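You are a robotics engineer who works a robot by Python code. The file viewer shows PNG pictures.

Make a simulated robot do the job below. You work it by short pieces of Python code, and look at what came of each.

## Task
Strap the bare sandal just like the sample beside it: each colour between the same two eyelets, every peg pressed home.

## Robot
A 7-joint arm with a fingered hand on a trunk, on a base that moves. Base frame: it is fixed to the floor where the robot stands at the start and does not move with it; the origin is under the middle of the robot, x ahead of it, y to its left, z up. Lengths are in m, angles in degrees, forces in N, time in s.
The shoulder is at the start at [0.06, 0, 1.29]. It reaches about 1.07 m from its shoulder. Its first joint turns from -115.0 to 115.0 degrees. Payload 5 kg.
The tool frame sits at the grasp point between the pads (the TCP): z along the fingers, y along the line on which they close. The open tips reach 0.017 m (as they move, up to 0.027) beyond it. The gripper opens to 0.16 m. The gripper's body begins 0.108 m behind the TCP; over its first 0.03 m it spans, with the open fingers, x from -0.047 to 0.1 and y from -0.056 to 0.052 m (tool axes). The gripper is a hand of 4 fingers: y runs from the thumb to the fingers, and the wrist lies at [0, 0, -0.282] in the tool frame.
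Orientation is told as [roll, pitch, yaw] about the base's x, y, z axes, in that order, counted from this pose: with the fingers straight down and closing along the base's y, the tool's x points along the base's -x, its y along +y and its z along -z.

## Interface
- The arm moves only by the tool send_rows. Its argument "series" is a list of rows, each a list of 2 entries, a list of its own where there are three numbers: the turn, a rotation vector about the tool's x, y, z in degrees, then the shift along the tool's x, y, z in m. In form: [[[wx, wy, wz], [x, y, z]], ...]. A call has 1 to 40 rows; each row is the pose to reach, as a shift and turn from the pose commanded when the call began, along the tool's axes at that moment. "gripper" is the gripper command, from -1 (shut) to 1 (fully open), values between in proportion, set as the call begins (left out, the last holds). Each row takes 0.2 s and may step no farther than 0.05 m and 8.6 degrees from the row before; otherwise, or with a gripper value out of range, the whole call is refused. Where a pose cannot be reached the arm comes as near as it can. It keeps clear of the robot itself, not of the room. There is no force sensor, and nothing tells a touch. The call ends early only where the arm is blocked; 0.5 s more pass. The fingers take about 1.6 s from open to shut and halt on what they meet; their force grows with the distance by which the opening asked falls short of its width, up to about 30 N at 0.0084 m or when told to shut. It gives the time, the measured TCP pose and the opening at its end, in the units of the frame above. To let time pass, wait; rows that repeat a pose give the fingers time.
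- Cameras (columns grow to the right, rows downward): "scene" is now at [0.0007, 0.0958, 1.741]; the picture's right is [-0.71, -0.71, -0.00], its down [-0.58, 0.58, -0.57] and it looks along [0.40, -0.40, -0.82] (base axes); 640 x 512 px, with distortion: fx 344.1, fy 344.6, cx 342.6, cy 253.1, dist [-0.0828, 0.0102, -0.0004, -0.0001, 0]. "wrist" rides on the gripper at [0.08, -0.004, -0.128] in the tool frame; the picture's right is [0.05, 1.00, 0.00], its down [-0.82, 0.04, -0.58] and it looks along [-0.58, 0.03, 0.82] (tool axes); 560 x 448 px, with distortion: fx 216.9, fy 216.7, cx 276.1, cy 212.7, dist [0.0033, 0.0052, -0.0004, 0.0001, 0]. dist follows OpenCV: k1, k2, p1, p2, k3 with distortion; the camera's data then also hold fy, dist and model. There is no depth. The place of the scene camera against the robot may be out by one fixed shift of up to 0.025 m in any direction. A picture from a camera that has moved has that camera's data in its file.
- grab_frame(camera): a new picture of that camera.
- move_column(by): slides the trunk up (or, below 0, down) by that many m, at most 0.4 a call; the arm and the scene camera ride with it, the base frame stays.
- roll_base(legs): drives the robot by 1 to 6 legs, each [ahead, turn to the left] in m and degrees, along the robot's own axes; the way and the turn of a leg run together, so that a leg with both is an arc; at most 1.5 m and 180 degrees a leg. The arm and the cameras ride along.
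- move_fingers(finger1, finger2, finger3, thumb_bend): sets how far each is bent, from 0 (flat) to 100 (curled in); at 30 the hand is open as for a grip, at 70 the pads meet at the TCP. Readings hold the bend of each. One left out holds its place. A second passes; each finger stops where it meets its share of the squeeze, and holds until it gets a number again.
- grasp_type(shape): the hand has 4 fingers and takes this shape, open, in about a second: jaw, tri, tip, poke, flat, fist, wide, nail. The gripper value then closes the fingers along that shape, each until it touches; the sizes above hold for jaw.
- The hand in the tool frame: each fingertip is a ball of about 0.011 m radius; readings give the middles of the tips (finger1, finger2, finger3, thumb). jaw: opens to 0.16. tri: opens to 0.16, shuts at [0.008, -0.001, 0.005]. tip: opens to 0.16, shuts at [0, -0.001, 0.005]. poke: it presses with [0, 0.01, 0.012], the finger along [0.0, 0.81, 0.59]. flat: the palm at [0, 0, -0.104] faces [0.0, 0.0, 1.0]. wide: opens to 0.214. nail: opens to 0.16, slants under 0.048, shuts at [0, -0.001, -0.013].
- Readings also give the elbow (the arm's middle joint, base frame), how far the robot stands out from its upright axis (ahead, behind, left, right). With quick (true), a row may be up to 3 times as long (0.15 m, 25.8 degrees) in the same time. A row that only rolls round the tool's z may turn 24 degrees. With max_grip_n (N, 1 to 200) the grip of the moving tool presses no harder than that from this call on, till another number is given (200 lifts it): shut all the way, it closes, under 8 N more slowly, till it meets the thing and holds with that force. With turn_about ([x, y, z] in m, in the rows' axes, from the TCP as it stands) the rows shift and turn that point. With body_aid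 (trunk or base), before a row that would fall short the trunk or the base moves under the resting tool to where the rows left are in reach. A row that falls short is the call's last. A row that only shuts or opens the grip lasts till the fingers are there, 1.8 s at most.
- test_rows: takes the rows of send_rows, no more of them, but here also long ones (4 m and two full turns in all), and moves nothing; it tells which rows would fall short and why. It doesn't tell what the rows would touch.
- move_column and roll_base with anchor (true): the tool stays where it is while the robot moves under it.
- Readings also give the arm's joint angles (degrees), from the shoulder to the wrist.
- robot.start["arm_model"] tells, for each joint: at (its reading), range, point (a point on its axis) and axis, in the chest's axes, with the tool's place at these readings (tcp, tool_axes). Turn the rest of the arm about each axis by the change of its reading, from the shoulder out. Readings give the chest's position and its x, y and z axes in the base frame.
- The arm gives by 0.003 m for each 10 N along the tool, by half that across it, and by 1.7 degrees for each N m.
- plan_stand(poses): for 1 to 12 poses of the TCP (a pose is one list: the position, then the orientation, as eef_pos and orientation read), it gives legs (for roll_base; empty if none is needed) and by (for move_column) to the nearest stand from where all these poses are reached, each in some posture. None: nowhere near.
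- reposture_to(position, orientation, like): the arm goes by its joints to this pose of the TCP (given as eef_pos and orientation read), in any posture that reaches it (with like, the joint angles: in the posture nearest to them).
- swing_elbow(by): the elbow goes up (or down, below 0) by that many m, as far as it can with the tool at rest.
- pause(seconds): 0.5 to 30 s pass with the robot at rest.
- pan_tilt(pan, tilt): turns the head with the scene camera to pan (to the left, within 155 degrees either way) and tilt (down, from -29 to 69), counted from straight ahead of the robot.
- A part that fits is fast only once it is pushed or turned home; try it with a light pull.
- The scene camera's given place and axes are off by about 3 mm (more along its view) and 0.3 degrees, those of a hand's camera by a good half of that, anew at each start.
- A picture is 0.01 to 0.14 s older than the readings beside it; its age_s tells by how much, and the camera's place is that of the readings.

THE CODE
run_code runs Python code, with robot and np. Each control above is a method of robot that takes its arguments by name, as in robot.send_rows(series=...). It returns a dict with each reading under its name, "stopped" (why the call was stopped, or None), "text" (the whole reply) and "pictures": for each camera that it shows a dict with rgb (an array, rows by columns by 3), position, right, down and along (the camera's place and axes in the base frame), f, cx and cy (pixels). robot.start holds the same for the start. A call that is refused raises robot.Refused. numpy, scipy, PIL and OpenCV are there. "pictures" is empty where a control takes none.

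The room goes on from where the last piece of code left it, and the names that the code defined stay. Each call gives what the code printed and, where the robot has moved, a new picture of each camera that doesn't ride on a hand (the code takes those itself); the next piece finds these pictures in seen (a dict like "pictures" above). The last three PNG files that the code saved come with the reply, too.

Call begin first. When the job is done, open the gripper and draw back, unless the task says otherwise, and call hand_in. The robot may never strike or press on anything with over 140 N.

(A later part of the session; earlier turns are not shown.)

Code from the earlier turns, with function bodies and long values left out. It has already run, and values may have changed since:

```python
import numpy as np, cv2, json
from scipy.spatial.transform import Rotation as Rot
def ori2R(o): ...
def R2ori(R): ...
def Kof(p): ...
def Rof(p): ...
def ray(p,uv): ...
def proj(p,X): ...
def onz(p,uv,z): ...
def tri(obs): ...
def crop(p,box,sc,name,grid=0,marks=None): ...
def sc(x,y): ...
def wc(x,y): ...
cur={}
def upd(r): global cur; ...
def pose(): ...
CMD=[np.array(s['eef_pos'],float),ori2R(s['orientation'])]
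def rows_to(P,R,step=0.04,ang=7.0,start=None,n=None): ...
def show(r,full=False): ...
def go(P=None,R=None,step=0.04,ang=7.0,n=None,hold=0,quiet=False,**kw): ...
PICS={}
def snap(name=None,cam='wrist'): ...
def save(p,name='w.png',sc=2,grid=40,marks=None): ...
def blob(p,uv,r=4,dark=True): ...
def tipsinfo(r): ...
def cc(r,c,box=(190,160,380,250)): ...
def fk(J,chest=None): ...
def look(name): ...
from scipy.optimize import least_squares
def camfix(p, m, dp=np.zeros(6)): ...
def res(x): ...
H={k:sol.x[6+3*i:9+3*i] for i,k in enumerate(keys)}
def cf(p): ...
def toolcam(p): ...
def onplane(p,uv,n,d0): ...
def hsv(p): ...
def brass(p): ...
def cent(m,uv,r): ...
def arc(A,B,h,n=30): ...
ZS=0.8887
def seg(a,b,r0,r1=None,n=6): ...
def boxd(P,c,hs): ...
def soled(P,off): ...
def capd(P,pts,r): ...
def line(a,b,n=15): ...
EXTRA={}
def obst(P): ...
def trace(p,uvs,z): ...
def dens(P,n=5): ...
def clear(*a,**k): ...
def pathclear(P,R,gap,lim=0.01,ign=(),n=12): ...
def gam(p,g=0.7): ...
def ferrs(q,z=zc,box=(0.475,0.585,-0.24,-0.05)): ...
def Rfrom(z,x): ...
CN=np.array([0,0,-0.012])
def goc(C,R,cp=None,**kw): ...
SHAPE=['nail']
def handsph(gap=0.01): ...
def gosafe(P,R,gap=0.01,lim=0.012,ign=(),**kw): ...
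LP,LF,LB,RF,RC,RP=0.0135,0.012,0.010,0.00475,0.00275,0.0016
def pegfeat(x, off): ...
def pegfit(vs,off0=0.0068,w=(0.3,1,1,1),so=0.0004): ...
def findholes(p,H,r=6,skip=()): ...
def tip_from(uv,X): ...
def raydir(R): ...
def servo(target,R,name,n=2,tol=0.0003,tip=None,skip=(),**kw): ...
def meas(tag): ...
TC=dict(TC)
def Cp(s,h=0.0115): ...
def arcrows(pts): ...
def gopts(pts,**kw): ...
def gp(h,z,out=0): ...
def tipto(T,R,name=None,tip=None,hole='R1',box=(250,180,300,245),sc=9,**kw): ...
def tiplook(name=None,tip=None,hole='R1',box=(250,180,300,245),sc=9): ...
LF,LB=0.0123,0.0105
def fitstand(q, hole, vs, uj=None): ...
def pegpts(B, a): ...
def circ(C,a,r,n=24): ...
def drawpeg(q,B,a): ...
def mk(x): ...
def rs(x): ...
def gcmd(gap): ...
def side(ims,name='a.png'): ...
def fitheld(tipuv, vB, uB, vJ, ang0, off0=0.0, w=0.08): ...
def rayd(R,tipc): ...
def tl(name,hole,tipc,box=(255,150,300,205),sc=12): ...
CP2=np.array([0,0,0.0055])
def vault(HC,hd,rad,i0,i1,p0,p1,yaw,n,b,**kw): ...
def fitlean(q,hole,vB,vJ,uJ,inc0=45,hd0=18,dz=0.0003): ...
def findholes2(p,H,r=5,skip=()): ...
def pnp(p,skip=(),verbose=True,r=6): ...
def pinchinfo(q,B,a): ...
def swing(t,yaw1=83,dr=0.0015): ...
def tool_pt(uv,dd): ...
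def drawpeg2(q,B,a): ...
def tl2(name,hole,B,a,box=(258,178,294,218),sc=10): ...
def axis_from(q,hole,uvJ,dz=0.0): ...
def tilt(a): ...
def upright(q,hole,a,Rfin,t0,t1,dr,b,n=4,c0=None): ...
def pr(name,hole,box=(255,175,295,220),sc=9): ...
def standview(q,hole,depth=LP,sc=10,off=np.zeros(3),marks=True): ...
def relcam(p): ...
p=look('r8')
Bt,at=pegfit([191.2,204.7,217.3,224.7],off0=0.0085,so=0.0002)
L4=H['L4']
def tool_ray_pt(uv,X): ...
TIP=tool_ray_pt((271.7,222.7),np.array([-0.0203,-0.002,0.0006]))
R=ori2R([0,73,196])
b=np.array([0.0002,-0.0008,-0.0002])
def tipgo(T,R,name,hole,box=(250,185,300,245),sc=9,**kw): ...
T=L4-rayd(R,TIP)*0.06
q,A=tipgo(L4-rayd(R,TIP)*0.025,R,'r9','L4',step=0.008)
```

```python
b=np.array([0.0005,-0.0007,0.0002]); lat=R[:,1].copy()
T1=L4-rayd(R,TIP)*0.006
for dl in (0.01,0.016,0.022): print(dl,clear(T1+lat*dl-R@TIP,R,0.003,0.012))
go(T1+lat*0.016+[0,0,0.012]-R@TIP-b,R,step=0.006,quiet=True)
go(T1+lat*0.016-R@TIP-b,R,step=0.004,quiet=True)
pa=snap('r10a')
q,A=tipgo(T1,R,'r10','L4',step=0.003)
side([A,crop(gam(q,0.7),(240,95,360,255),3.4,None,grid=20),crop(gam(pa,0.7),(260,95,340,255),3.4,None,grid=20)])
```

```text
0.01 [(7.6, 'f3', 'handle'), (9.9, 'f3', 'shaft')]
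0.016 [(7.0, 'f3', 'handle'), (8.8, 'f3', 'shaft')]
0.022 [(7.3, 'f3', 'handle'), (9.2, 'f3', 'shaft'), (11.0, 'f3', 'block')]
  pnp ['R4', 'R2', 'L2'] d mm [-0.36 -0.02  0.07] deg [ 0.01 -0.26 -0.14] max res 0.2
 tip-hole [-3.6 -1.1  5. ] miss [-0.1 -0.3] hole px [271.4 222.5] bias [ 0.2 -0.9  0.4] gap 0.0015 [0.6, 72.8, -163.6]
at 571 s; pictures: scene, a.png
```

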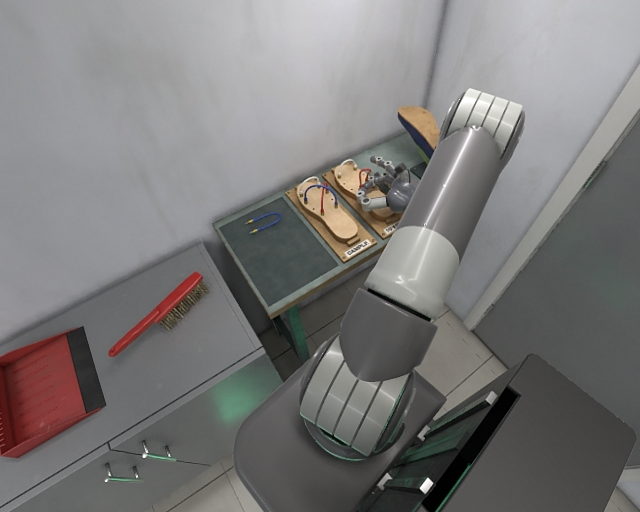

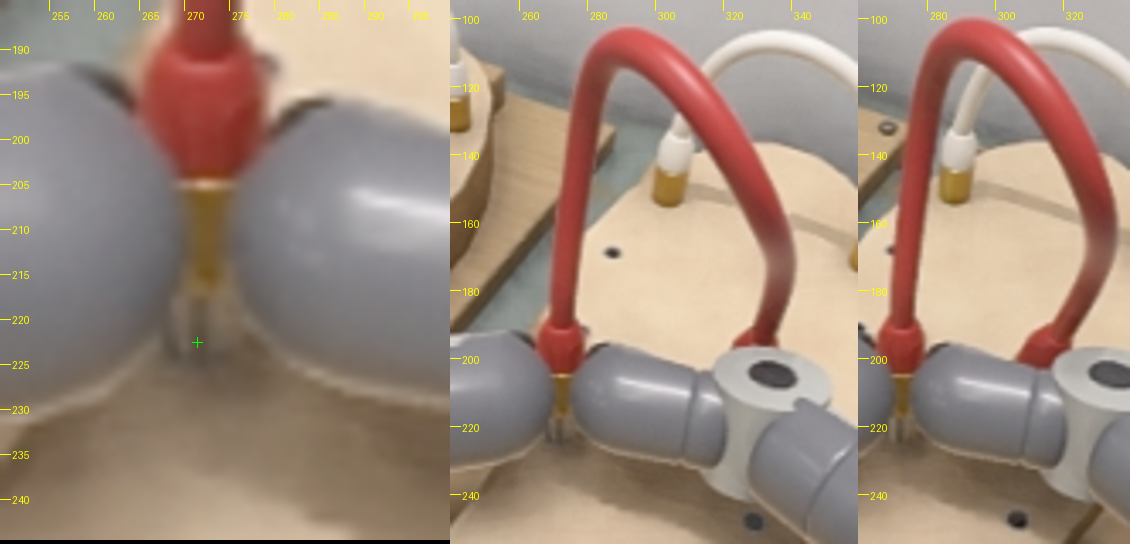

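```python
b=np.array([0.0002,-0.0008,0.0003])
q,A=tipgo(L4-rayd(R,TIP)*0.002,R,'r11','L4',step=0.002,sc=7)
q,Bm=tipgo(L4+[0.0002,0.0002,0],R,'r12','L4',step=0.001,sc=7)
side([A,Bm])
```

```text
pnp ['R2', 'L2'] d mm [ 0.71 -0.33  0.23] deg [ 0.03 -0.02 -0.04] max res 0.03
 tip-hole [-0.8 -0.6  1.6] miss [ 0.3 -0.3] hole px [271.2 222.9] bias [ 0.5 -1.1  0.3] gap 0.0015 [0.4, 72.9, -163.7]
  pnp ['R4', 'R2', 'L2'] d mm [0.05 0.45 0.28] deg [-0.05 -0.27 -0.29] max res 0.2
 tip-hole [0.3 0.1 0.2] miss [0.4 0.2] hole px [271.7 223.2] bias [ 0.2 -0.8  0.5] gap 0.0016 [0.4, 72.9, -163.7]
at 575 s; pictures: scene, a.png
```

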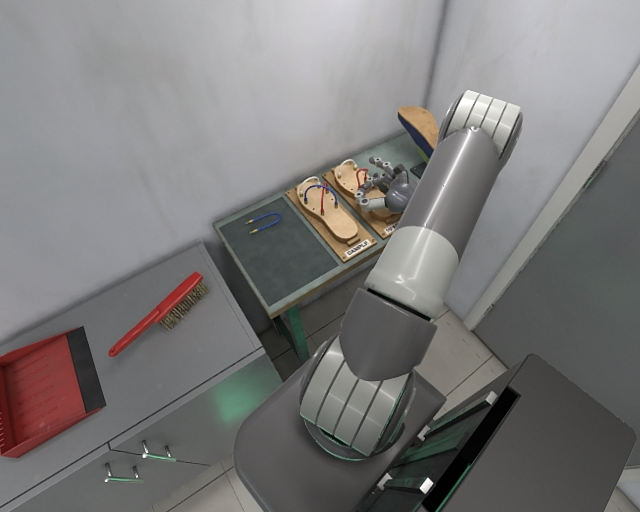

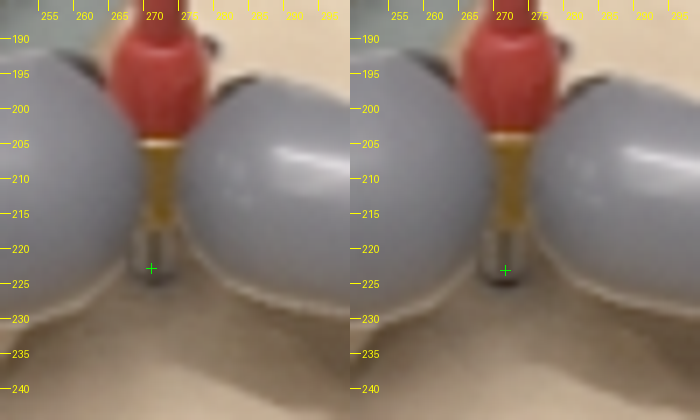

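```python
q,A=tipgo(L4+[0.0002,0.0002,-0.0013],R,'r13','L4',step=0.0007,sc=9,box=(250,175,300,240))
side([A,crop(gam(q,0.7),(240,85,360,255),3.4,None,grid=20)])
```

```text
pnp ['R2', 'L2'] d mm [ 0.83 -0.29  0.23] deg [ 0.03 -0.02 -0.04] max res 0.03
 tip-hole [ 0.5 -0.4 -1.3] miss [-0.4 -0.6] hole px [271.1 222.1] bias [ 0.5 -1.3  0.3] gap 0.0016 [0.4, 72.9, -163.7]
at 576 s; pictures: scene, a.png
```

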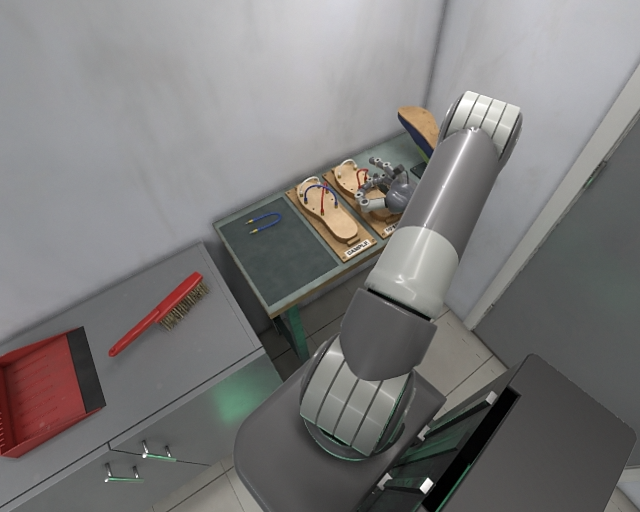

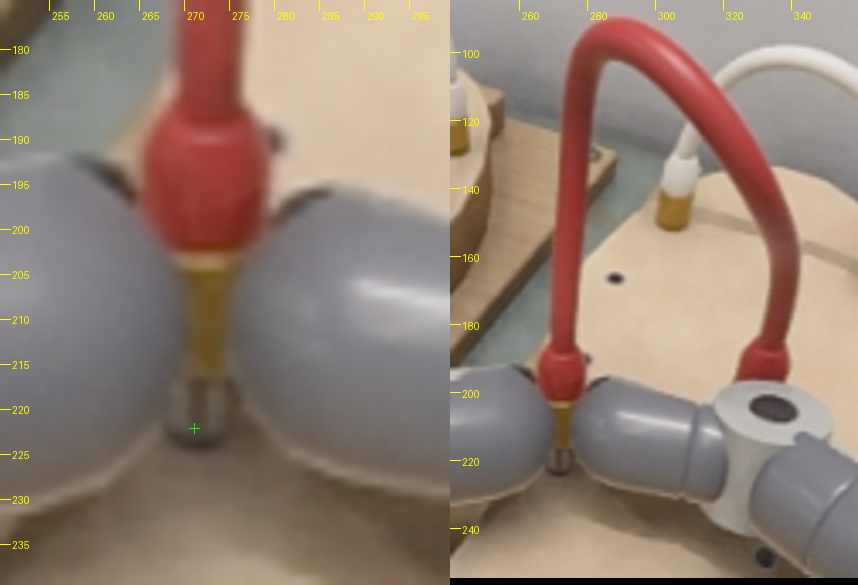

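```python
for k,vs in (('r11',[191.2,204.7,217.3]),('r12',[190,203.7,216.9]),('r13',[188.2,202.8,216.4])):
    qq=pnp(PICS[k],('L4',),verbose=False); B,up=fitstand(qq,'L4',vs,272.3); Cn=qq['P']+qq['R']@CN
    print(k,'s',((Cn-B)@up*1e3).round(1),'ball line off',(np.linalg.norm(Cn-B-up*((Cn-B)@up))*1e3).round(1))
side([crop(gam(PICS[k],0.6),(262,184,284,230),16,None,grid=5) for k in ('r11','r12','r13')])
```

```text
lean fwd,left [5.7 0.2] +- 1.9 depth mm 2.0 +- 0.8 res [-0.3  0.1 -0. ]
r11 s 12.4 ball line off 9.6
  lean fwd,left [6.9 1.5] +- 2.0 depth mm 1.6 +- 0.8 res [-0.5  0.2 -0.1]
r12 s 10.6 ball line off 8.8
  lean fwd,left [9.8 0.2] +- 2.1 depth mm 3.2 +- 0.8 res [-0.1  0.  -0. ]
r13 s 10.2 ball line off 9.5
at 576 s; pictures: a.png
```

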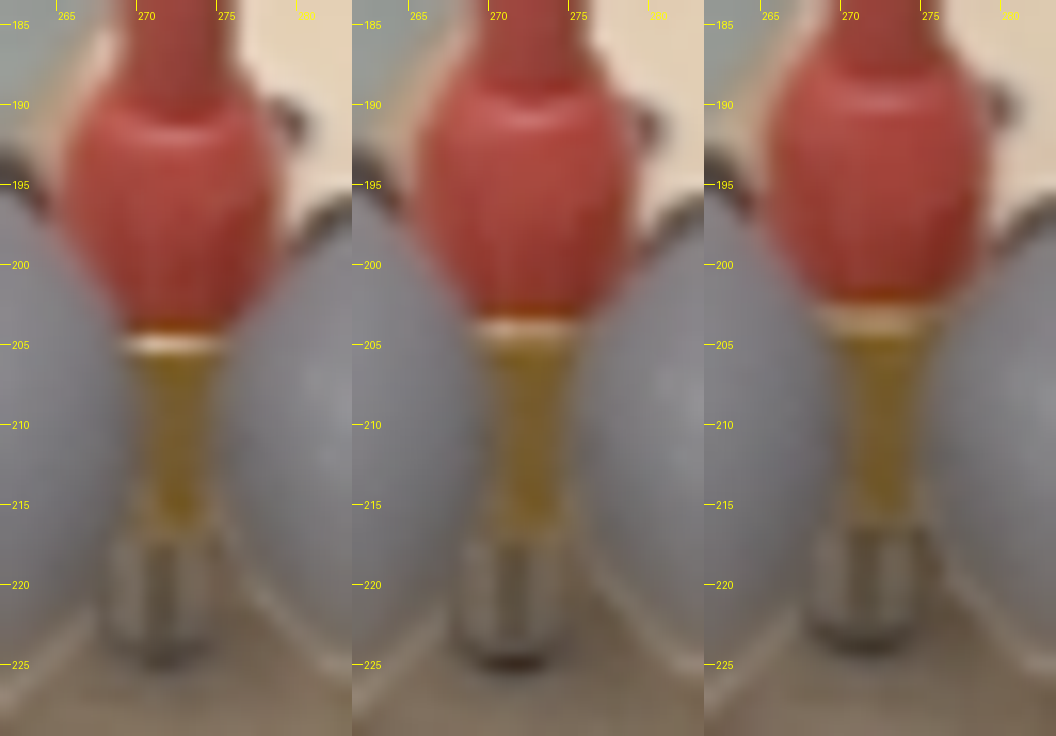

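```python
q,A=tipgo(L4+[-0.0001,0.0004,-0.0026],R,'r14','L4',step=0.0007,sc=9,box=(250,175,300,240))
side([crop(gam(q,0.6),(260,178,286,230),14,None,grid=5),crop(gam(q,0.7),(240,80,360,255),4,None,grid=20)])
```

```text
pnp ['R2', 'L2'] d mm [ 1.15 -0.2   0.77] deg [ 0.03 -0.03 -0.03] max res 0.03
 tip-hole [ 0.4 -0.4 -2.3] miss [-1.1 -0.8] hole px [271.1 221.2] bias [ 0.7 -1.6  0.6] gap 0.0016 [0.4, 72.9, -163.7]
at 577 s; pictures: scene, a.png
```

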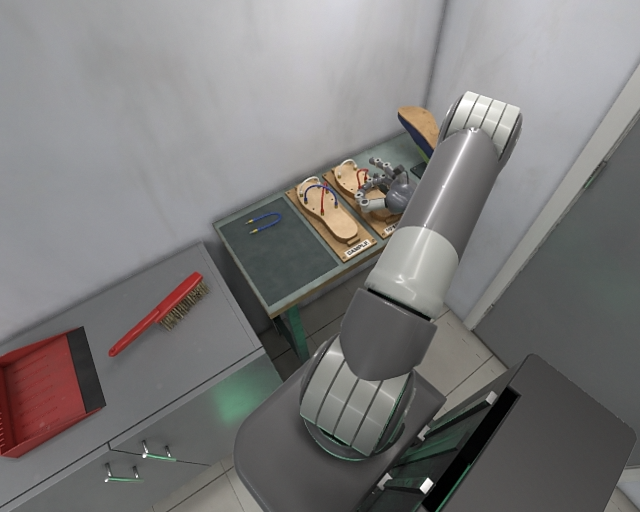

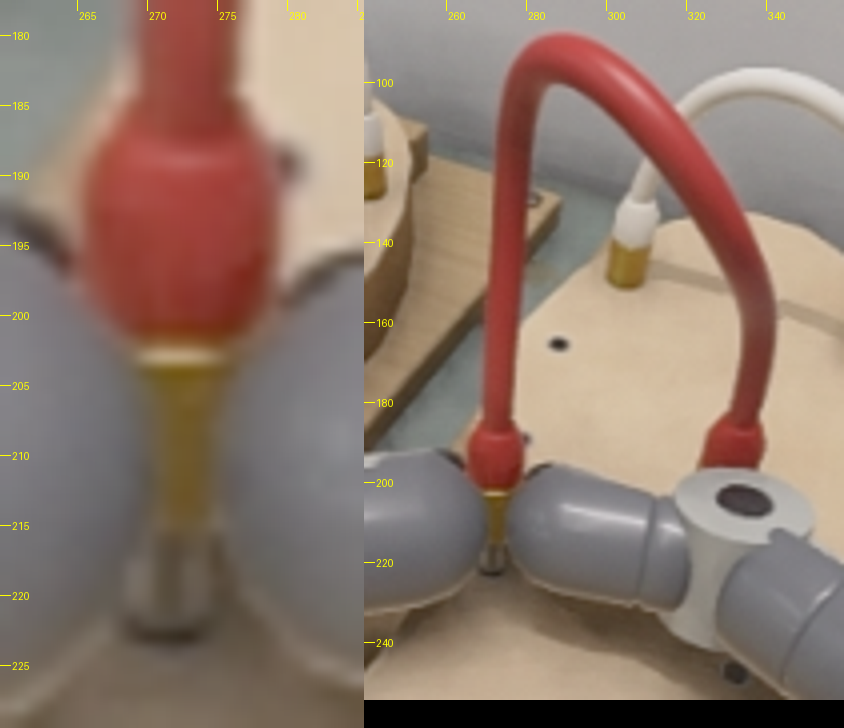

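```python
B,up=fitstand(q,'L4',[187.4,202.2,215.7],272.3)
Cw=B+up*0.0125; R2_=ori2R([0,65,188]); bb=np.array([0.0005,-0.001,0.0003])
Pn=Cw-R2_@CN-bb; print(clear(Pn,R2_,0.0145,0.01), Pn-CMD[0])
Pm=CMD[0]; Rm=CMD[1]; rv=Rot.from_matrix(Rm.T@R2_).as_rotvec(); Cm=Pm+Rm@CN; Ce=Pn+R2_@CN
pts=[(Pm.copy(),Rm)]+[(Cm+(Ce-Cm)*t-Rm@Rot.from_rotvec(rv*t).as_matrix()@CN,Rm@Rot.from_rotvec(rv*t).as_matrix()) for t in (0.5,1.0)]
gopts(pts,gripper=-0.82,max_grip_n=200)
p=snap('r15'); q=pnp(p,('L4',))
side([crop(gam(q,0.6),(255,180,295,240),12,None,grid=5,marks=proj(q,[L4])),crop(gam(q,0.7),(240,80,360,255),4,None,grid=20)])
```

```text
lean fwd,left [9.1 0.1] +- 2.0 depth mm 3.3 +- 0.8 res [ 0. -0. -0.]
[(7.8, 'f3', 'boards'), (8.1, 'f3', 'shaft'), (9.8, 'f3', 'handle')] [0.00835524 0.00237412 0.00035074]
t 578.9 pos [0.492, -0.4642, 0.9055] ori [-0.1, 65.2, -172.2] gap 0.0145 stop None | err mm [ 1.   0.5 -0.3] [ 0.1 -0.2 -0.1] J [69.3, 56.2, -1.3, 101.5, 70.7, 74.9, -86.2]
  pnp ['R4', 'R2'] d mm [-0.12  0.13  0.25] deg [-0.02 -0.03 -0.07] max res 0.03
at 579 s; pictures: scene, a.png
```

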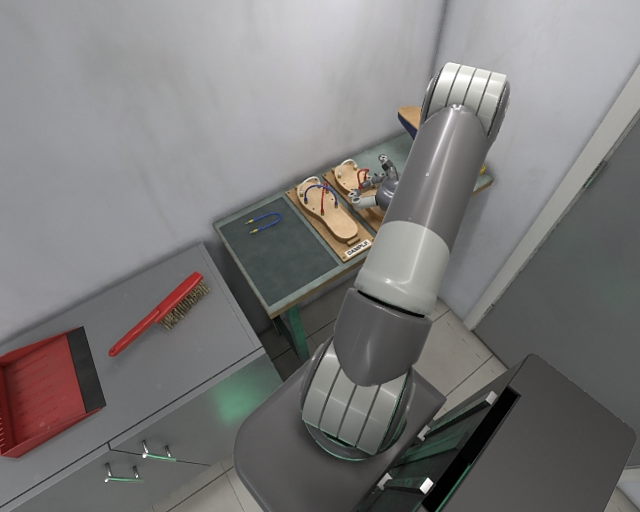

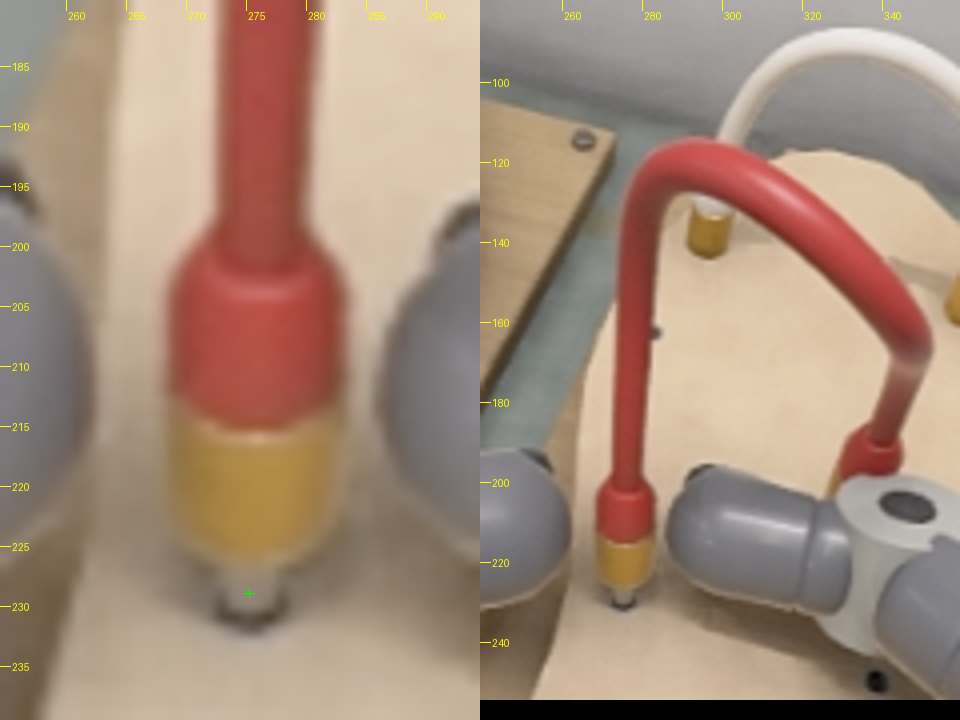

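```python
B,up=fitstand(q,'L4',[201.8,215.5,227.2],275.8)
def ninfo(q,B,up,cp=CN):
    Cn=q['P']+q['R']@cp; print('  s',((Cn-B)@up*1e3).round(1),'off(tool)',(q['R'].T@(Cn-B-up*((Cn-B)@up))*1e3).round(1),'bias',((q['P']-q['cmd'][0])*1e3).round(1))
ninfo(q,B,up); tipsinfo(cur)
```

```text
lean fwd,left [11.8  1.8] +- 1.6 depth mm 5.4 +- 0.7 res [ 0.1 -0.   0. ]
  s 14.2 off(tool) [-0.4 -0.5 -1.6] bias [-0.1 -0.5  0.1]
nail gap 0.0145 bend [2.0, 72.0, 2.0, 57.0] [[0.0305, 0.1242, -0.0153], [-0.0005, 0.0182, -0.0119], [-0.0296, 0.1243, -0.014], [0.0006, -0.0195, -0.0138]]
at 579 s; pictures: none, as the robot has not moved
```

```python
R=CMD[1].copy(); f=R[:,2].copy(); f[2]=0; f/=np.linalg.norm(f); lat=R[:,1].copy()
go(CMD[0]+f*0.0008+lat*0.0014,quiet=True)
go(hold=6,gripper=-1,max_grip_n=3,quiet=True)
p=look('r16'); q=pnp(p,('L4',)); tipsinfo(cur); print((q['P']+q['R']@CN-L4)*1e3)
A=crop(gam(q,0.6),(255,180,295,240),10,None,grid=5,marks=proj(q,[L4]))
Cn=q['P']+q['R']@CN; bb=q['P']-CMD[0]; hN=np.linalg.norm(Cn-L4)
Rv=ori2R([0,69,191])
go(L4+[0,0,hN-0.0006]-Rv@(CN+[0,-0.0008,0])-bb,Rv,n=4,hold=1,quiet=True,max_grip_n=4)
p=look('r17'); q=pnp(p,('L4',)); print((q['P']+q['R']@CN-L4)*1e3,cur['finger_gap'])
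side([A,crop(gam(q,0.6),(255,180,295,240),10,None,grid=5,marks=proj(q,[L4]))])
```

```text
t 581.8 pos [0.4925, -0.4662, 0.9043] ori [0.0, 65.2, -172.2] gap 0.0066 stop None | err mm [ 0.5 -0.2 -1.5] [ 0.  -0.2 -0.2] J [69.3, 56.4, -1.3, 101.0, 70.5, 74.9, -85.9]
  pnp ['R2'] d mm [ 0.72 -0.    0.55] deg [-0.02 -0.01  0.02] max res 0.01
nail gap 0.0066 bend [14.0, 73.0, 13.0, 59.0] [[0.0295, 0.111, -0.006], [0.0008, 0.0128, -0.0116], [-0.0295, 0.1109, -0.0043], [-0.0002, -0.0173, -0.0144]]
[ 4.39233068 -0.20297076 21.92633851]
t 583.7 pos [0.4893, -0.4651, 0.9069] ori [-0.1, 68.9, -169.2] gap 0.0063 stop None | err mm [1.4 0.8 0.5] [ 0.   0.1 -0.1] J [71.8, 59.3, 0.2, 97.6, 65.3, 80.1, -88.0]
  pnp ['R2'] d mm [ 0.16 -0.44  0.33] deg [-0.02 -0.01 -0.  ] max res 0.01
[ 1.70438311e-02 -6.92618110e-01  2.25779155e+01] 0.0063
at 584 s; pictures: scene, a.png
```

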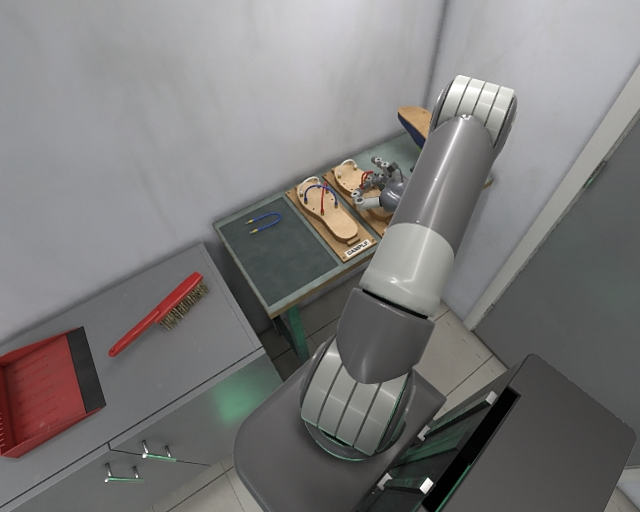

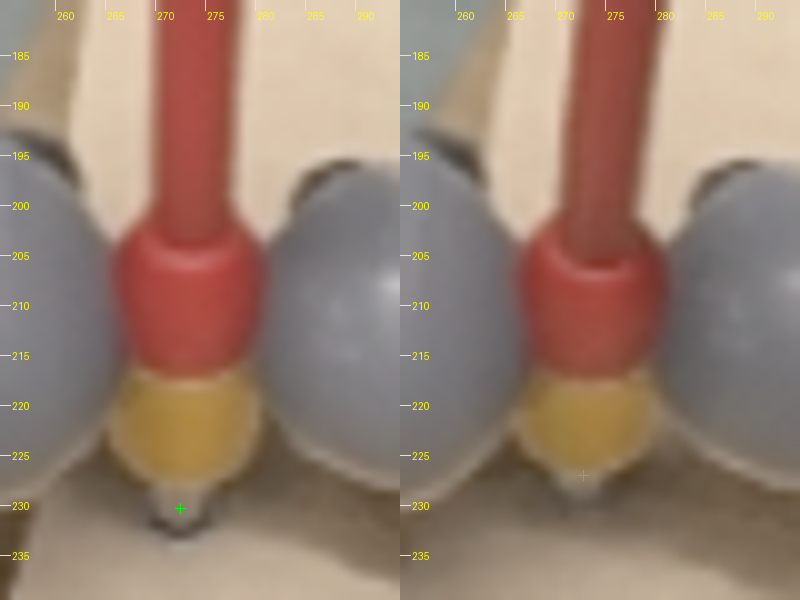

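```python
B,up=fitstand(q,'L4',[206,217.6,226.8],273.4); ninfo(q,B,up)
print(clear(CMD[0]+[0,0,-0.005],CMD[1],0.007,0.008))
go(hold=4,max_grip_n=18,quiet=True)
go(CMD[0]+[0,0,-0.0055],step=0.0014,hold=1,quiet=True)
p=look('r18'); q=pnp(p,('L4',)); print((q['P']+q['R']@CN-L4)*1e3,cur['finger_gap'],(q['P']-CMD[0])*1e3)
side([crop(gam(q,0.6),(255,180,295,240),10,None,grid=5,marks=proj(q,[L4])),crop(gam(q,0.7),(240,80,380,255),3.4,None,grid=20)])
```

```text
lean fwd,left [-1.6  1. ] +- 1.4 depth mm 4.4 +- 0.9 res [-0.1  0.  -0. ]
  s 13.5 off(tool) [0.2 1.1 0.5] bias [ 0.3 -0.9  0.6]
[(2.5, 'f3', 'handle'), (3.0, 'f3', 'shaft'), (4.0, 'f3', 'boards'), (4.9, 'th', 'sole'), (6.3, 'f3', 'bench'), (6.5, 'f2', 'sole')]
t 586.6 pos [0.4891, -0.4664, 0.9028] ori [0.1, 68.9, -169.1] gap 0.0047 stop None | err mm [ 1.2 -0.5  1.9] [-0.1  0.1 -0.2] J [71.8, 59.9, 0.2, 97.2, 65.4, 80.1, -88.2]
  pnp ['R2'] d mm [ 0.7  -0.25  0.96] deg [-0.03 -0.02  0.01] max res 0.01
[ 0.45098203 -1.12456139 18.40229838] 0.0047 [ 0.77467555 -1.37253109  1.92815401]
at 587 s; pictures: scene, a.png
```

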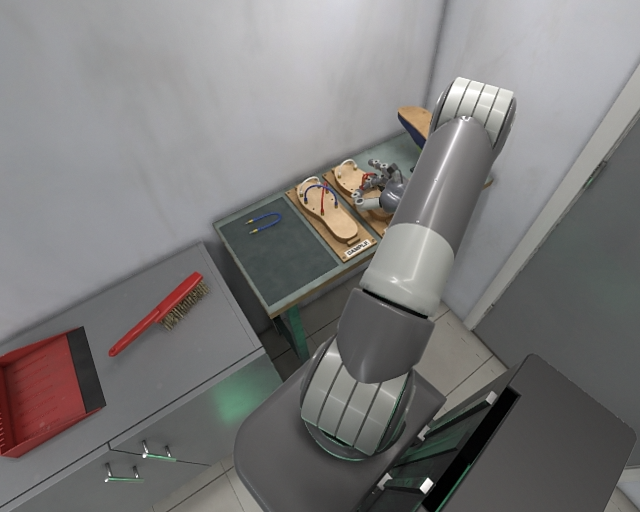

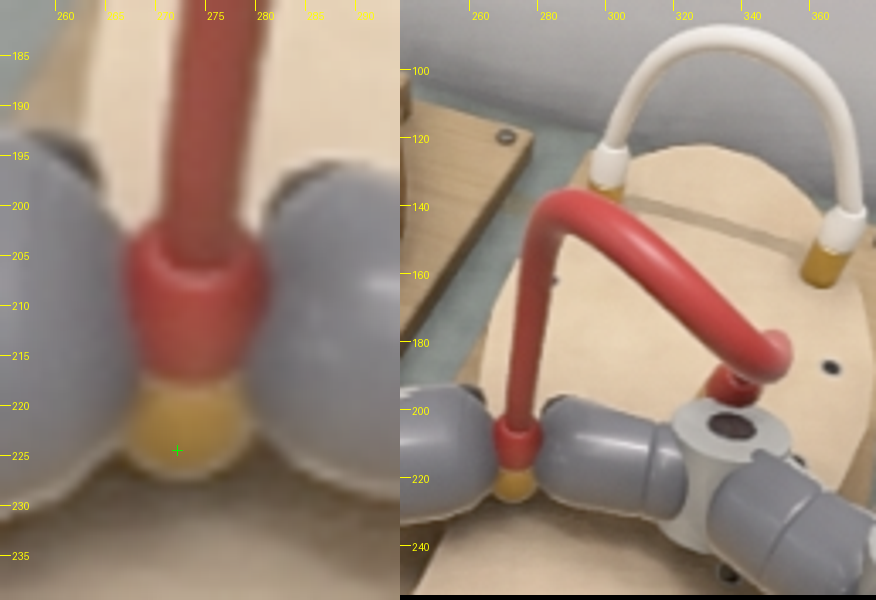

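```python
go(CMD[0]+[0,0,0.0015],quiet=True)
go(hold=3,gripper=-0.75,max_grip_n=200,quiet=True)
f=CMD[1][:,2].copy(); f[2]=0; f/=np.linalg.norm(f)
go(CMD[0]-f*0.03+[0,0,0.012],step=0.006,quiet=True)
p=look('r19'); USED=['R1','L1','L4']; q19=pnp(p)
go(CMD[0]-f*0.02+[0,0,0.05],[0,60,185],step=0.015,quiet=True)
go([0.47,-0.49,1.02],[0,25,170],step=0.02,quiet=True)
p=look('r20'); q20=pnp(p)
crop(gam(q19,0.8),(250,80,370,220),7,'a.png',grid=10); crop(gam(q20,0.8),(220,110,340,230),8,'b.png',grid=10)
```

```text
t 591.0 pos [0.4598, -0.4724, 0.9152] ori [0.0, 68.9, -169.2] gap 0.0211 stop None | err mm [ 1.3 -0.7  0.8] [-0.   0.1 -0.2] J [74.4, 58.1, -0.5, 98.8, 62.1, 82.3, -88.9]
  pnp ['R3', 'R2'] d mm [0.36 0.64 0.1 ] deg [ 0.01 -0.    0.04] max res 0.02
t 594.4 pos [0.4716, -0.4899, 1.0204] ori [-0.2, 25.0, 170.0] gap 0.0211 stop None | err mm [1.6 0.1 0.4] [ 0.2 -0.   0.1] J [36.1, 33.5, -28.4, 100.4, 38.9, 51.5, -9.1]
  pnp ['R4', 'R3', 'R2', 'L3', 'L2'] d mm [ 0.1   0.14 -0.54] deg [ 0.03  0.   -0.04] max res 0.06
at 594 s; pictures: scene, a.png, b.png
```

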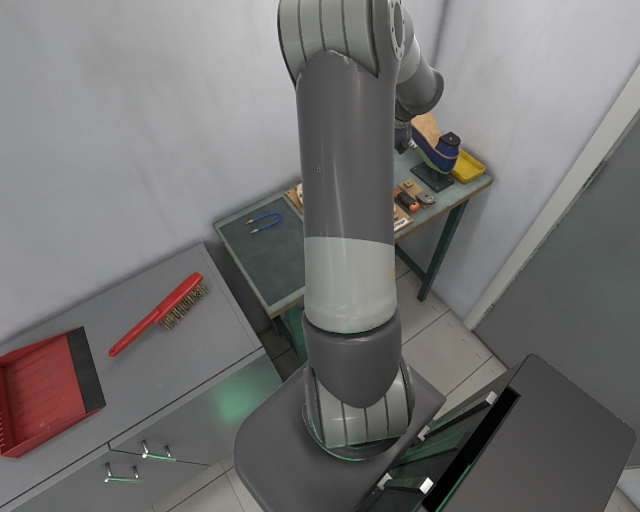

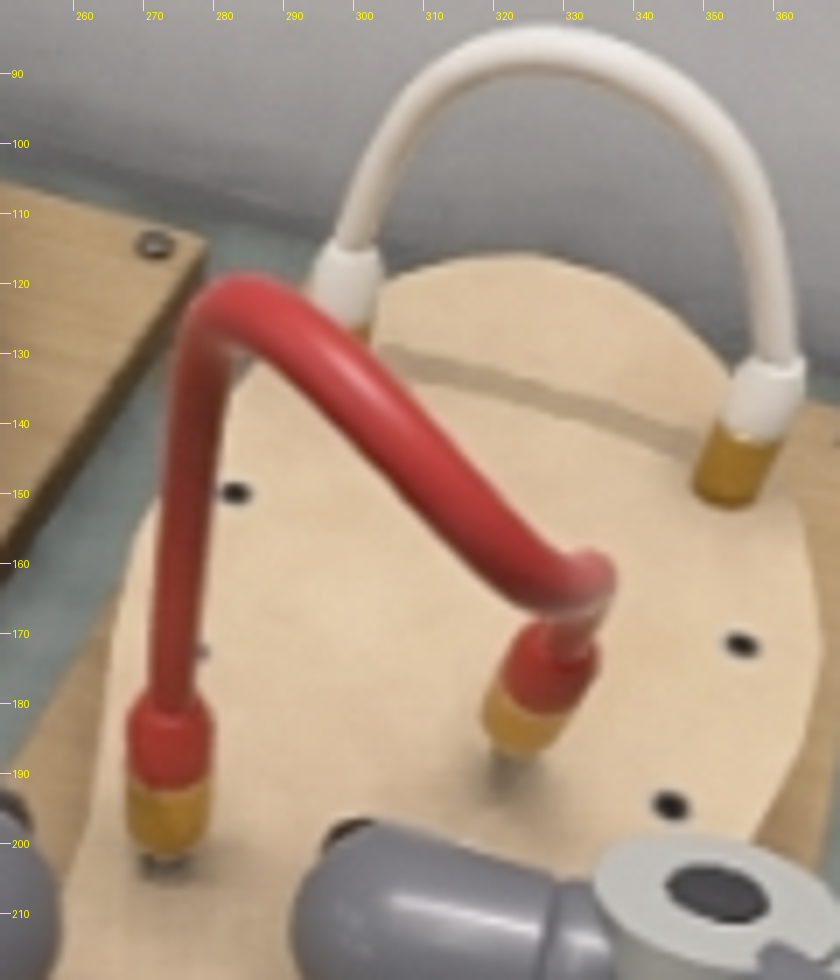

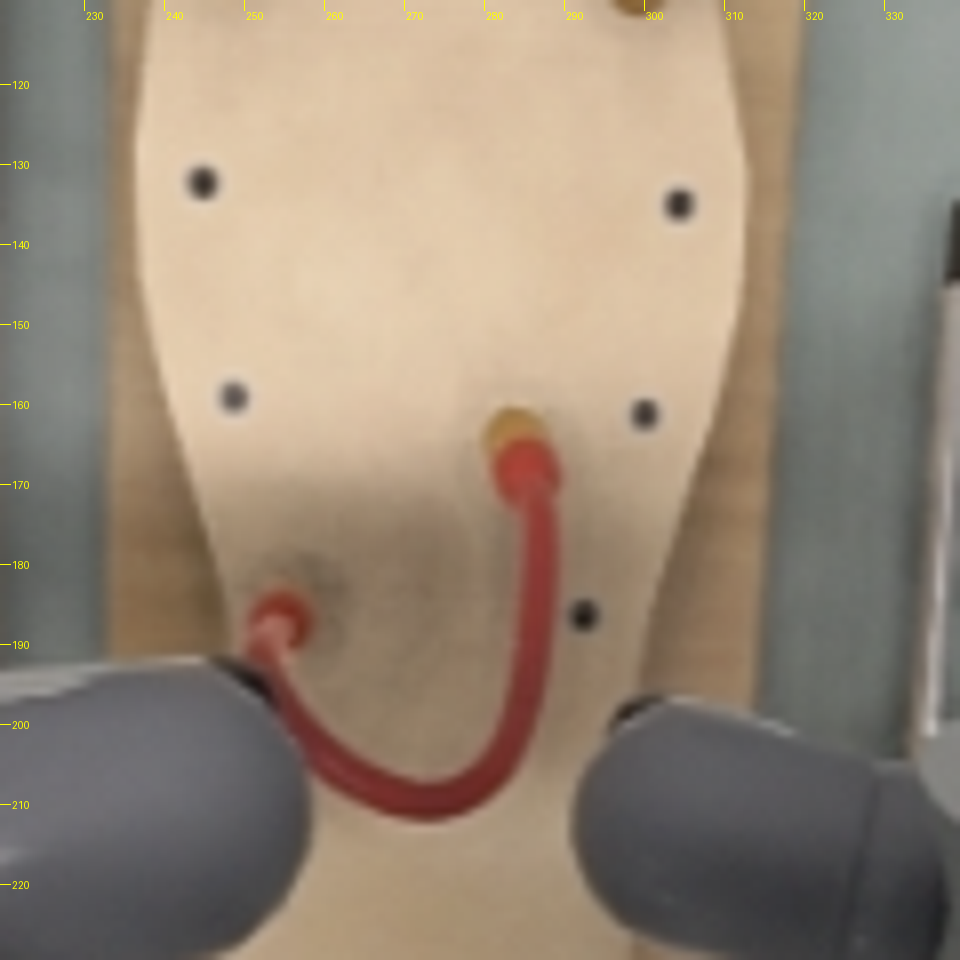

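```python
J,r=tri([(q19,np.array([326.8,177.0])),(q20,np.array([285.2,167.9]))]); print(J,r)
Bq,r=tri([(q19,np.array([323.8,183.2])),(q20,np.array([283.7,164.3]))]); print(Bq,r,np.linalg.norm(J-Bq))
def pegfit2(obs,x0,ztip=None):
    # obs: list of (q,s,uv,w): axis point at distance s above the ferrule bottom
    def mk(x):
        a=np.array([np.tan(x[3]),np.tan(x[4]),1.]); return x[:3],a/np.linalg.norm(a)
    def rs(x):
        B,a=mk(x); r=[(proj(q,B+a*s)[0]-uv)*w/0.4 for q,s,uv,w in obs]
        if ztip is not None: r.append([((B-a*(LP-RP))[2]-ztip)/0.0004])
        return np.concatenate(r)
    sol=least_squares(rs,x0,x_scale=[.001,.001,.001,.1,.1]); B,a=mk(sol.x)
    print('  B',B.round(4),'lean',np.degrees(np.arccos(a[2])).round(1),'toward',np.degrees(np.arctan2(a[1],a[0])).round(0),'res',sol.fun.round(1)); return B,a
PB,Pa=pegfit2([(q19,LF,[326.8,177.0],1),(q19,0,[323.8,183.2],1),(q19,0.0225,[330,171],.5),(q20,LF,[285.2,167.9],1),(q20,0,[283.7,164.3],1),(q20,0.0225,[286.3,171],.5)],[*Bq,-0.3,0],ZS+RP)
side([crop(gam(q19,0.8),(305,155,345,200),12,None,grid=5,marks=drawpeg2(q19,PB,Pa)),crop(gam(q20,0.8),(265,148,305,193),12,None,grid=5,marks=drawpeg2(q20,PB,Pa))])
def tricurve(qa,ca,qb,cb):
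    cb=np.array(cb,float); cb=np.vstack([np.linspace(cb[i],cb[i+1],20) for i in range(len(cb)-1)]); out=[]; j0=0
    for uv in ca:
        best=None
        for j in range(j0,len(cb)):
            X,r=tri([(qa,np.array(uv,float)),(qb,cb[j])]); e=np.abs(r).sum()+0.01*(j-j0)
            if best is None or e<best[0]: best=(e,X,j)
        out.append(best[1]); j0=best[2]
    return np.array(out)
cord=tricurve(q19,[(333,163),(328,163),(316,152),(304,138),(292,126),(283,123),(277,135),(275,155),(274,175)],q20,[(286.5,172),(287,185),(285.5,198),(282,206),(273,210),(262,206),(254,197),(252,190),(253.5,187.5)])
print(cord.round(4))
```

```text
[ 0.49353316 -0.50672682  0.91161277] [array([0.3, 0.1]), array([-0.2,  0. ])]
[ 0.49824491 -0.50651232  0.89922294] [array([-0.1, -0. ]), array([ 0.1, -0. ])] 0.013257246988937611
  B [ 0.4976 -0.5064  0.9007] lean 20.9 toward -177.0 res [ 0.7 -0.5  0.2 -1.7  0.1  0.5 -0.6  0.7  0.3  1.3 -0.4  0.3 -1.7]
[[ 0.4886 -0.5066  0.9308]
 [ 0.4603 -0.4992  0.9549]
 [ 0.4558 -0.4912  0.9644]
 [ 0.4571 -0.4843  0.9701]
 [ 0.4619 -0.4773  0.9721]
 [ 0.4692 -0.4718  0.968 ]
 [ 0.4752 -0.4687  0.9556]
 [ 0.4743 -0.4678  0.9413]
 [ 0.4756 -0.4676  0.9218]]
at 594 s; pictures: a.png
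```

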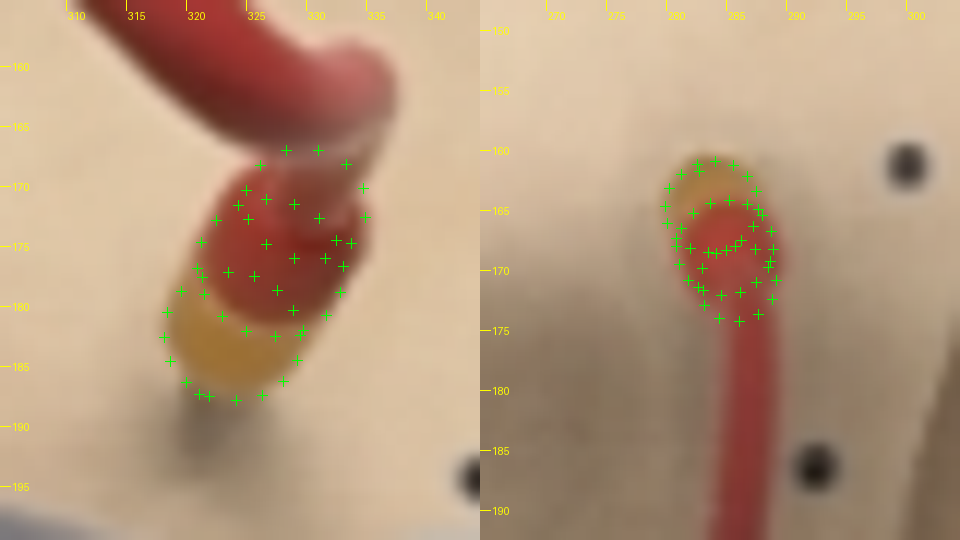

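```python
R2h=H['R2']
def poly(P): return np.vstack([line(P[i],P[i+1]) for i in range(len(P)-1)])
EXTRA['redc']=(poly(np.vstack([cord[1:],L4+[0,0,0.025]])),0.003); EXTRA['L4peg']=(line(L4+[0,0,0.005],L4+[0,0,0.024]),0.005)
SHAPE[0]='tip'
C=PB+Pa*0.0155
for psi in (140,150,160,170):
    for pf in (0,6,12):
        Rp=tilt(Pa)@ori2R([0,pf,psi]); print('pinch',psi,pf,clear(C-Rp@CP2,Rp,0.02,0.012))
for psi in (160,170,180):
    for pf in (0,6,12):
        R=ori2R([0,pf,psi]); print('R2',psi,pf,clear(R2h+[0,0,0.027]-R@CP2,R,0.008,0.015,ign=('redc',)),clear(R2h+[0,0,0.015]-R@CP2,R,0.008,0.01,ign=('redc','sole')))
```

```text
pinch 140 0 [(-7.8, 'f3', 'handle'), (9.9, 'f2', 'sole'), (10.1, 'f3', 'block')]
pinch 140 6 [(-10.4, 'f3', 'handle'), (8.5, 'f3', 'block'), (9.5, 'th', 'redc'), (10.0, 'f2', 'sole')]
pinch 140 12 [(-12.8, 'f3', 'handle'), (6.5, 'th', 'redc'), (7.2, 'f3', 'block'), (9.6, 'f3', 'shaft'), (10.0, 'f2', 'sole')]
pinch 150 0 [(-3.7, 'f3', 'handle'), (6.2, 'th', 'redc'), (9.8, 'f3', 'block'), (10.7, 'f3', 'shaft'), (11.0, 'f2', 'sole')]
pinch 150 6 [(-6.5, 'f3', 'handle'), (2.8, 'th', 'redc'), (6.3, 'f3', 'block'), (7.6, 'f3', 'shaft'), (11.0, 'f2', 'sole')]
pinch 150 12 [(-9.4, 'f3', 'handle'), (-0.1, 'th', 'redc'), (2.8, 'f3', 'block'), (4.5, 'f3', 'shaft'), (11.0, 'f2', 'sole')]
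pinch 160 0 [(-0.5, 'th', 'redc'), (6.5, 'f3', 'handle'), (9.6, 'f3', 'block'), (10.2, 'th', 'L4peg')]
pinch 160 6 [(-3.6, 'th', 'redc'), (4.4, 'f3', 'handle'), (7.4, 'f3', 'block'), (9.3, 'th', 'L4peg')]
pinch 160 12 [(-6.0, 'th', 'redc'), (2.7, 'f3', 'handle'), (5.5, 'f3', 'block'), (8.3, 'th', 'L4peg')]
pinch 170 0 [(-6.6, 'th', 'redc'), (5.8, 'th', 'L4peg'), (11.7, 'f3', 'block')]
pinch 170 6 [(-9.0, 'th', 'redc'), (4.9, 'th', 'L4peg'), (8.8, 'f3', 'block')]
pinch 170 12 [(-11.3, 'th', 'redc'), (4.0, 'th', 'L4peg'), (6.1, 'f3', 'block')]
R2 160 0 [(4.5, 'th', 'white')] [(2.6, 'th', 'white')]
R2 160 6 [(8.6, 'th', 'white')] [(7.5, 'th', 'white')]
R2 160 12 [(12.2, 'th', 'white')] []
R2 170 0 [(11.5, 'th', 'white')] []
R2 170 6 [(15.0, 'th', 'white')] []
R2 170 12 [] []
R2 180 0 [] []
R2 180 6 [] []
R2 180 12 [] []
at 594 s; pictures: none, as the robot has not moved
```

```python
Rp=tilt(Pa)@ori2R([0,0,160])
go([0.505,-0.50,1.03],Rp,quiet=True)
r=upd(robot.grasp_type(shape='tip')); SHAPE[0]='tip'
go(hold=12,gripper=-0.75,max_grip_n=200,quiet=True); r=upd(robot.pause(seconds=1.0)); tipsinfo(cur)
b=np.array([-0.0002,-0.0009,-0.0002])
for d in ([0.02,0,0.06],[0.018,0,0.02],[0.006,0,0.006]):
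    P=C+np.array(d)-Rp@CP2-b; print(pathclear(P,Rp,0.02,0.008)); go(P,Rp,step=0.012,quiet=True)
p=look('r21'); q=pnp(p); pinchinfo(q,PB,Pa)
side([crop(gam(q,0.7),(250,170,300,225),11,None,grid=5,marks=drawpeg2(q,PB,Pa)),crop(gam(q,0.7),(200,140,340,300),3.8,None,grid=20)])
```

```text
tip gap 0.0201 bend [2.0, 65.0, 1.0, 65.0] [[0.0302, 0.123, -0.0128], [-0.0006, 0.0196, 0.0061], [-0.0292, 0.1249, -0.015], [-0.0006, -0.0228, 0.0041]]
{}
{}
{('th', 'redc'): (6.5, 1.0)}
t 606.6 pos [0.4978, -0.5056, 0.9262] ori [-8.3, 19.2, 158.8] gap 0.0201 stop None | err mm [ 1.5  0.2 -0.3] [-0.1  0.1  0.2] J [37.9, 48.5, -27.1, 88.9, 39.8, 56.2, 1.4]
  pnp ['R4', 'R2', 'L2'] d mm [ 0.11 -0.62 -0.86] deg [ 0.   -0.02 -0.09] max res 0.1
  s 18.0 off [ 7.4 -0.5  2.8] h 31.7 bias [ 0.4 -1.4 -1. ]
at 607 s; pictures: scene, a.png
```

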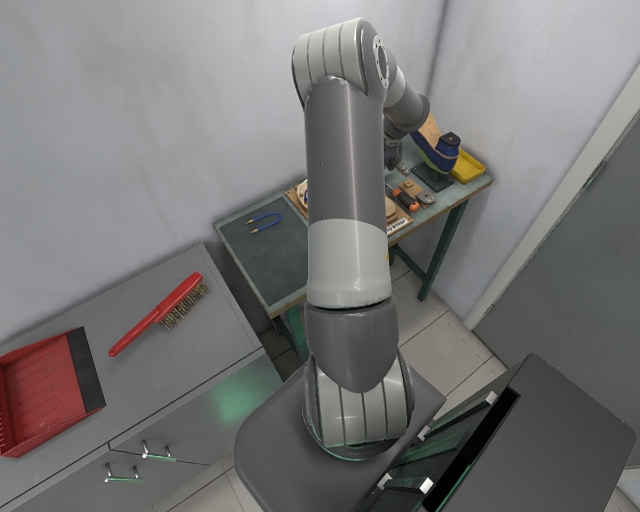

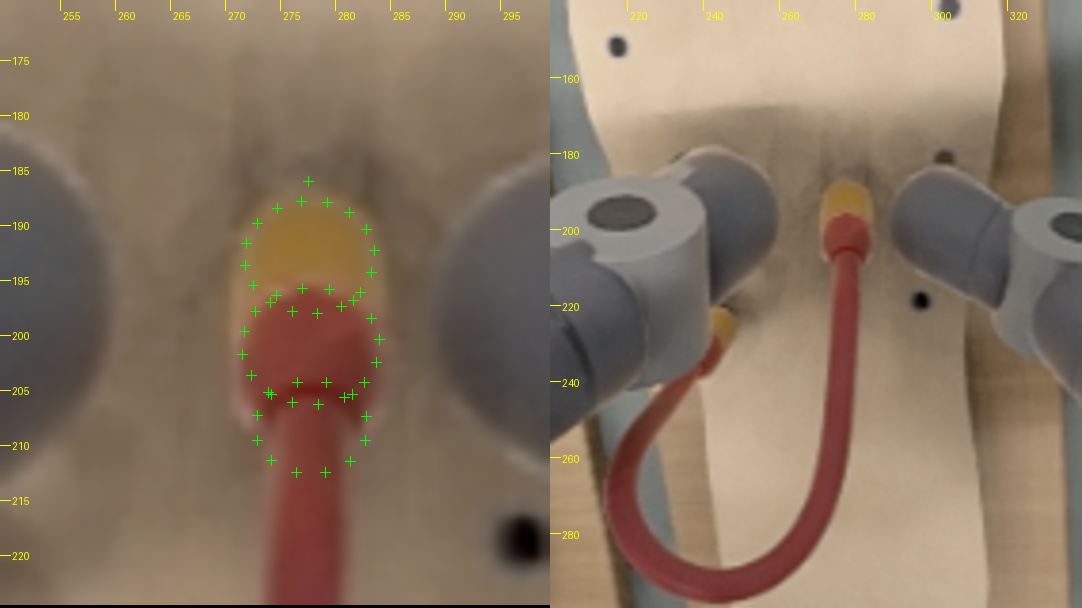

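```python
b=0.7*(q['P']-CMD[0])+0.3*b
PB=PB+[0.0004,0,0.0001]; C=PB+Pa*0.0155
go(C+Rp[:,1]*0.0006-Rp@CP2-b,Rp,step=0.003,hold=1,quiet=True,gripper=-0.8)
p=look('r22'); q=pnp(p); pinchinfo(q,PB,Pa)
A=crop(gam(q,0.7),(255,170,295,220),11,'a.png',grid=5,marks=drawpeg2(q,PB,Pa))
```

```text
t 608.3 pos [0.4911, -0.5069, 0.9211] ori [-8.3, 19.2, 158.7] gap 0.0145 stop None | err mm [ 1.  -0.8 -0. ] [-0.1  0.1  0.1] J [38.4, 48.6, -26.8, 89.5, 40.3, 55.6, 0.5]
  pnp ['R2', 'L3', 'L2'] d mm [ 0.4  -0.29 -0.32] deg [-0.01 -0.02  0.06] max res 0.26
  s 15.9 off [ 0.1 -0.9  0. ] h 27.0 bias [ 0.4 -1.6 -0.3]
at 608 s; pictures: scene, a.png
```

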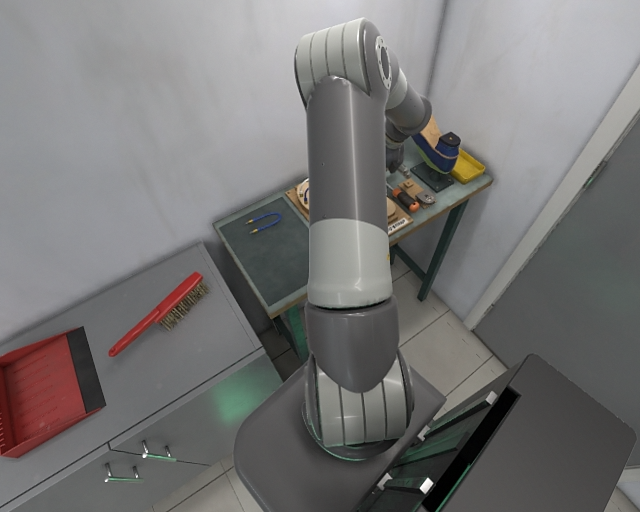

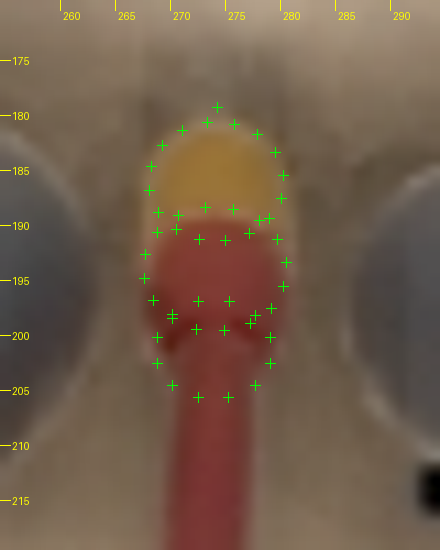

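```python
go(CMD[0]-Rp[:,0]*0.0008,quiet=True)
go(hold=5,gripper=-1,max_grip_n=6,quiet=True)
go(hold=3,max_grip_n=12,quiet=True)
p=look('r23'); q=pnp(p); pinchinfo(q,PB,Pa); print(cur['finger_gap'])
A=crop(gam(q,0.7),(255,170,295,220),9,None,grid=5)
go(CMD[0]+[0.002,0,0.008],step=0.004,quiet=True)
R=ori2R([0,0,172]); tip0=np.array([0,0,0.0055+0.0275])
P=R2h+[0,0,0.008]-R@tip0-b; print(pathclear(P,R,0.008,0.012,ign=('redc',)))
go(P,R,step=0.008,ang=4,hold=1,quiet=True)
p=look('r24'); q=pnp(p,('R2',)); print(cur['finger_gap'],(q['P']+q['R']@tip0-R2h)*1e3)
side([A,crop(gam(q,0.7),(255,165,295,215),9,None,grid=5,marks=proj(q,[R2h]))]); save(q)
```

```text
t 612.4 pos [0.4907, -0.5065, 0.9208] ori [-8.3, 19.2, 158.7] gap 0.0023 stop None | err mm [ 1.3 -0.7 -0.1] [-0.1  0.1  0.1] J [38.4, 48.5, -26.8, 89.7, 40.4, 55.5, 0.4]
  pnp ['R2', 'L3', 'L2'] d mm [ 0.35 -0.08 -0.24] deg [-0.   -0.02  0.03] max res 0.21
  s 15.9 off [-0.5 -0.4 -0.2] h 26.8 bias [ 0.5 -1.3 -0.3]
0.0023
{}
t 616.0 pos [0.5307, -0.5354, 0.9303] ori [-0.1, 0.0, 171.9] gap 0.0023 stop None | err mm [ 0.4  0.  -0.2] [ 0.1 -0.  -0.1] J [31.4, 62.6, -35.9, 60.5, 12.4, 78.6, 10.7]
  pnp ['R4', 'L3', 'L2'] d mm [ 0.08 -0.25 -0.43] deg [-0.04  0.02 -0.07] max res 0.04
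0.0023 [-0.40029605  0.14584956  8.23054394]
at 616 s; pictures: scene, a.png, w.png
```

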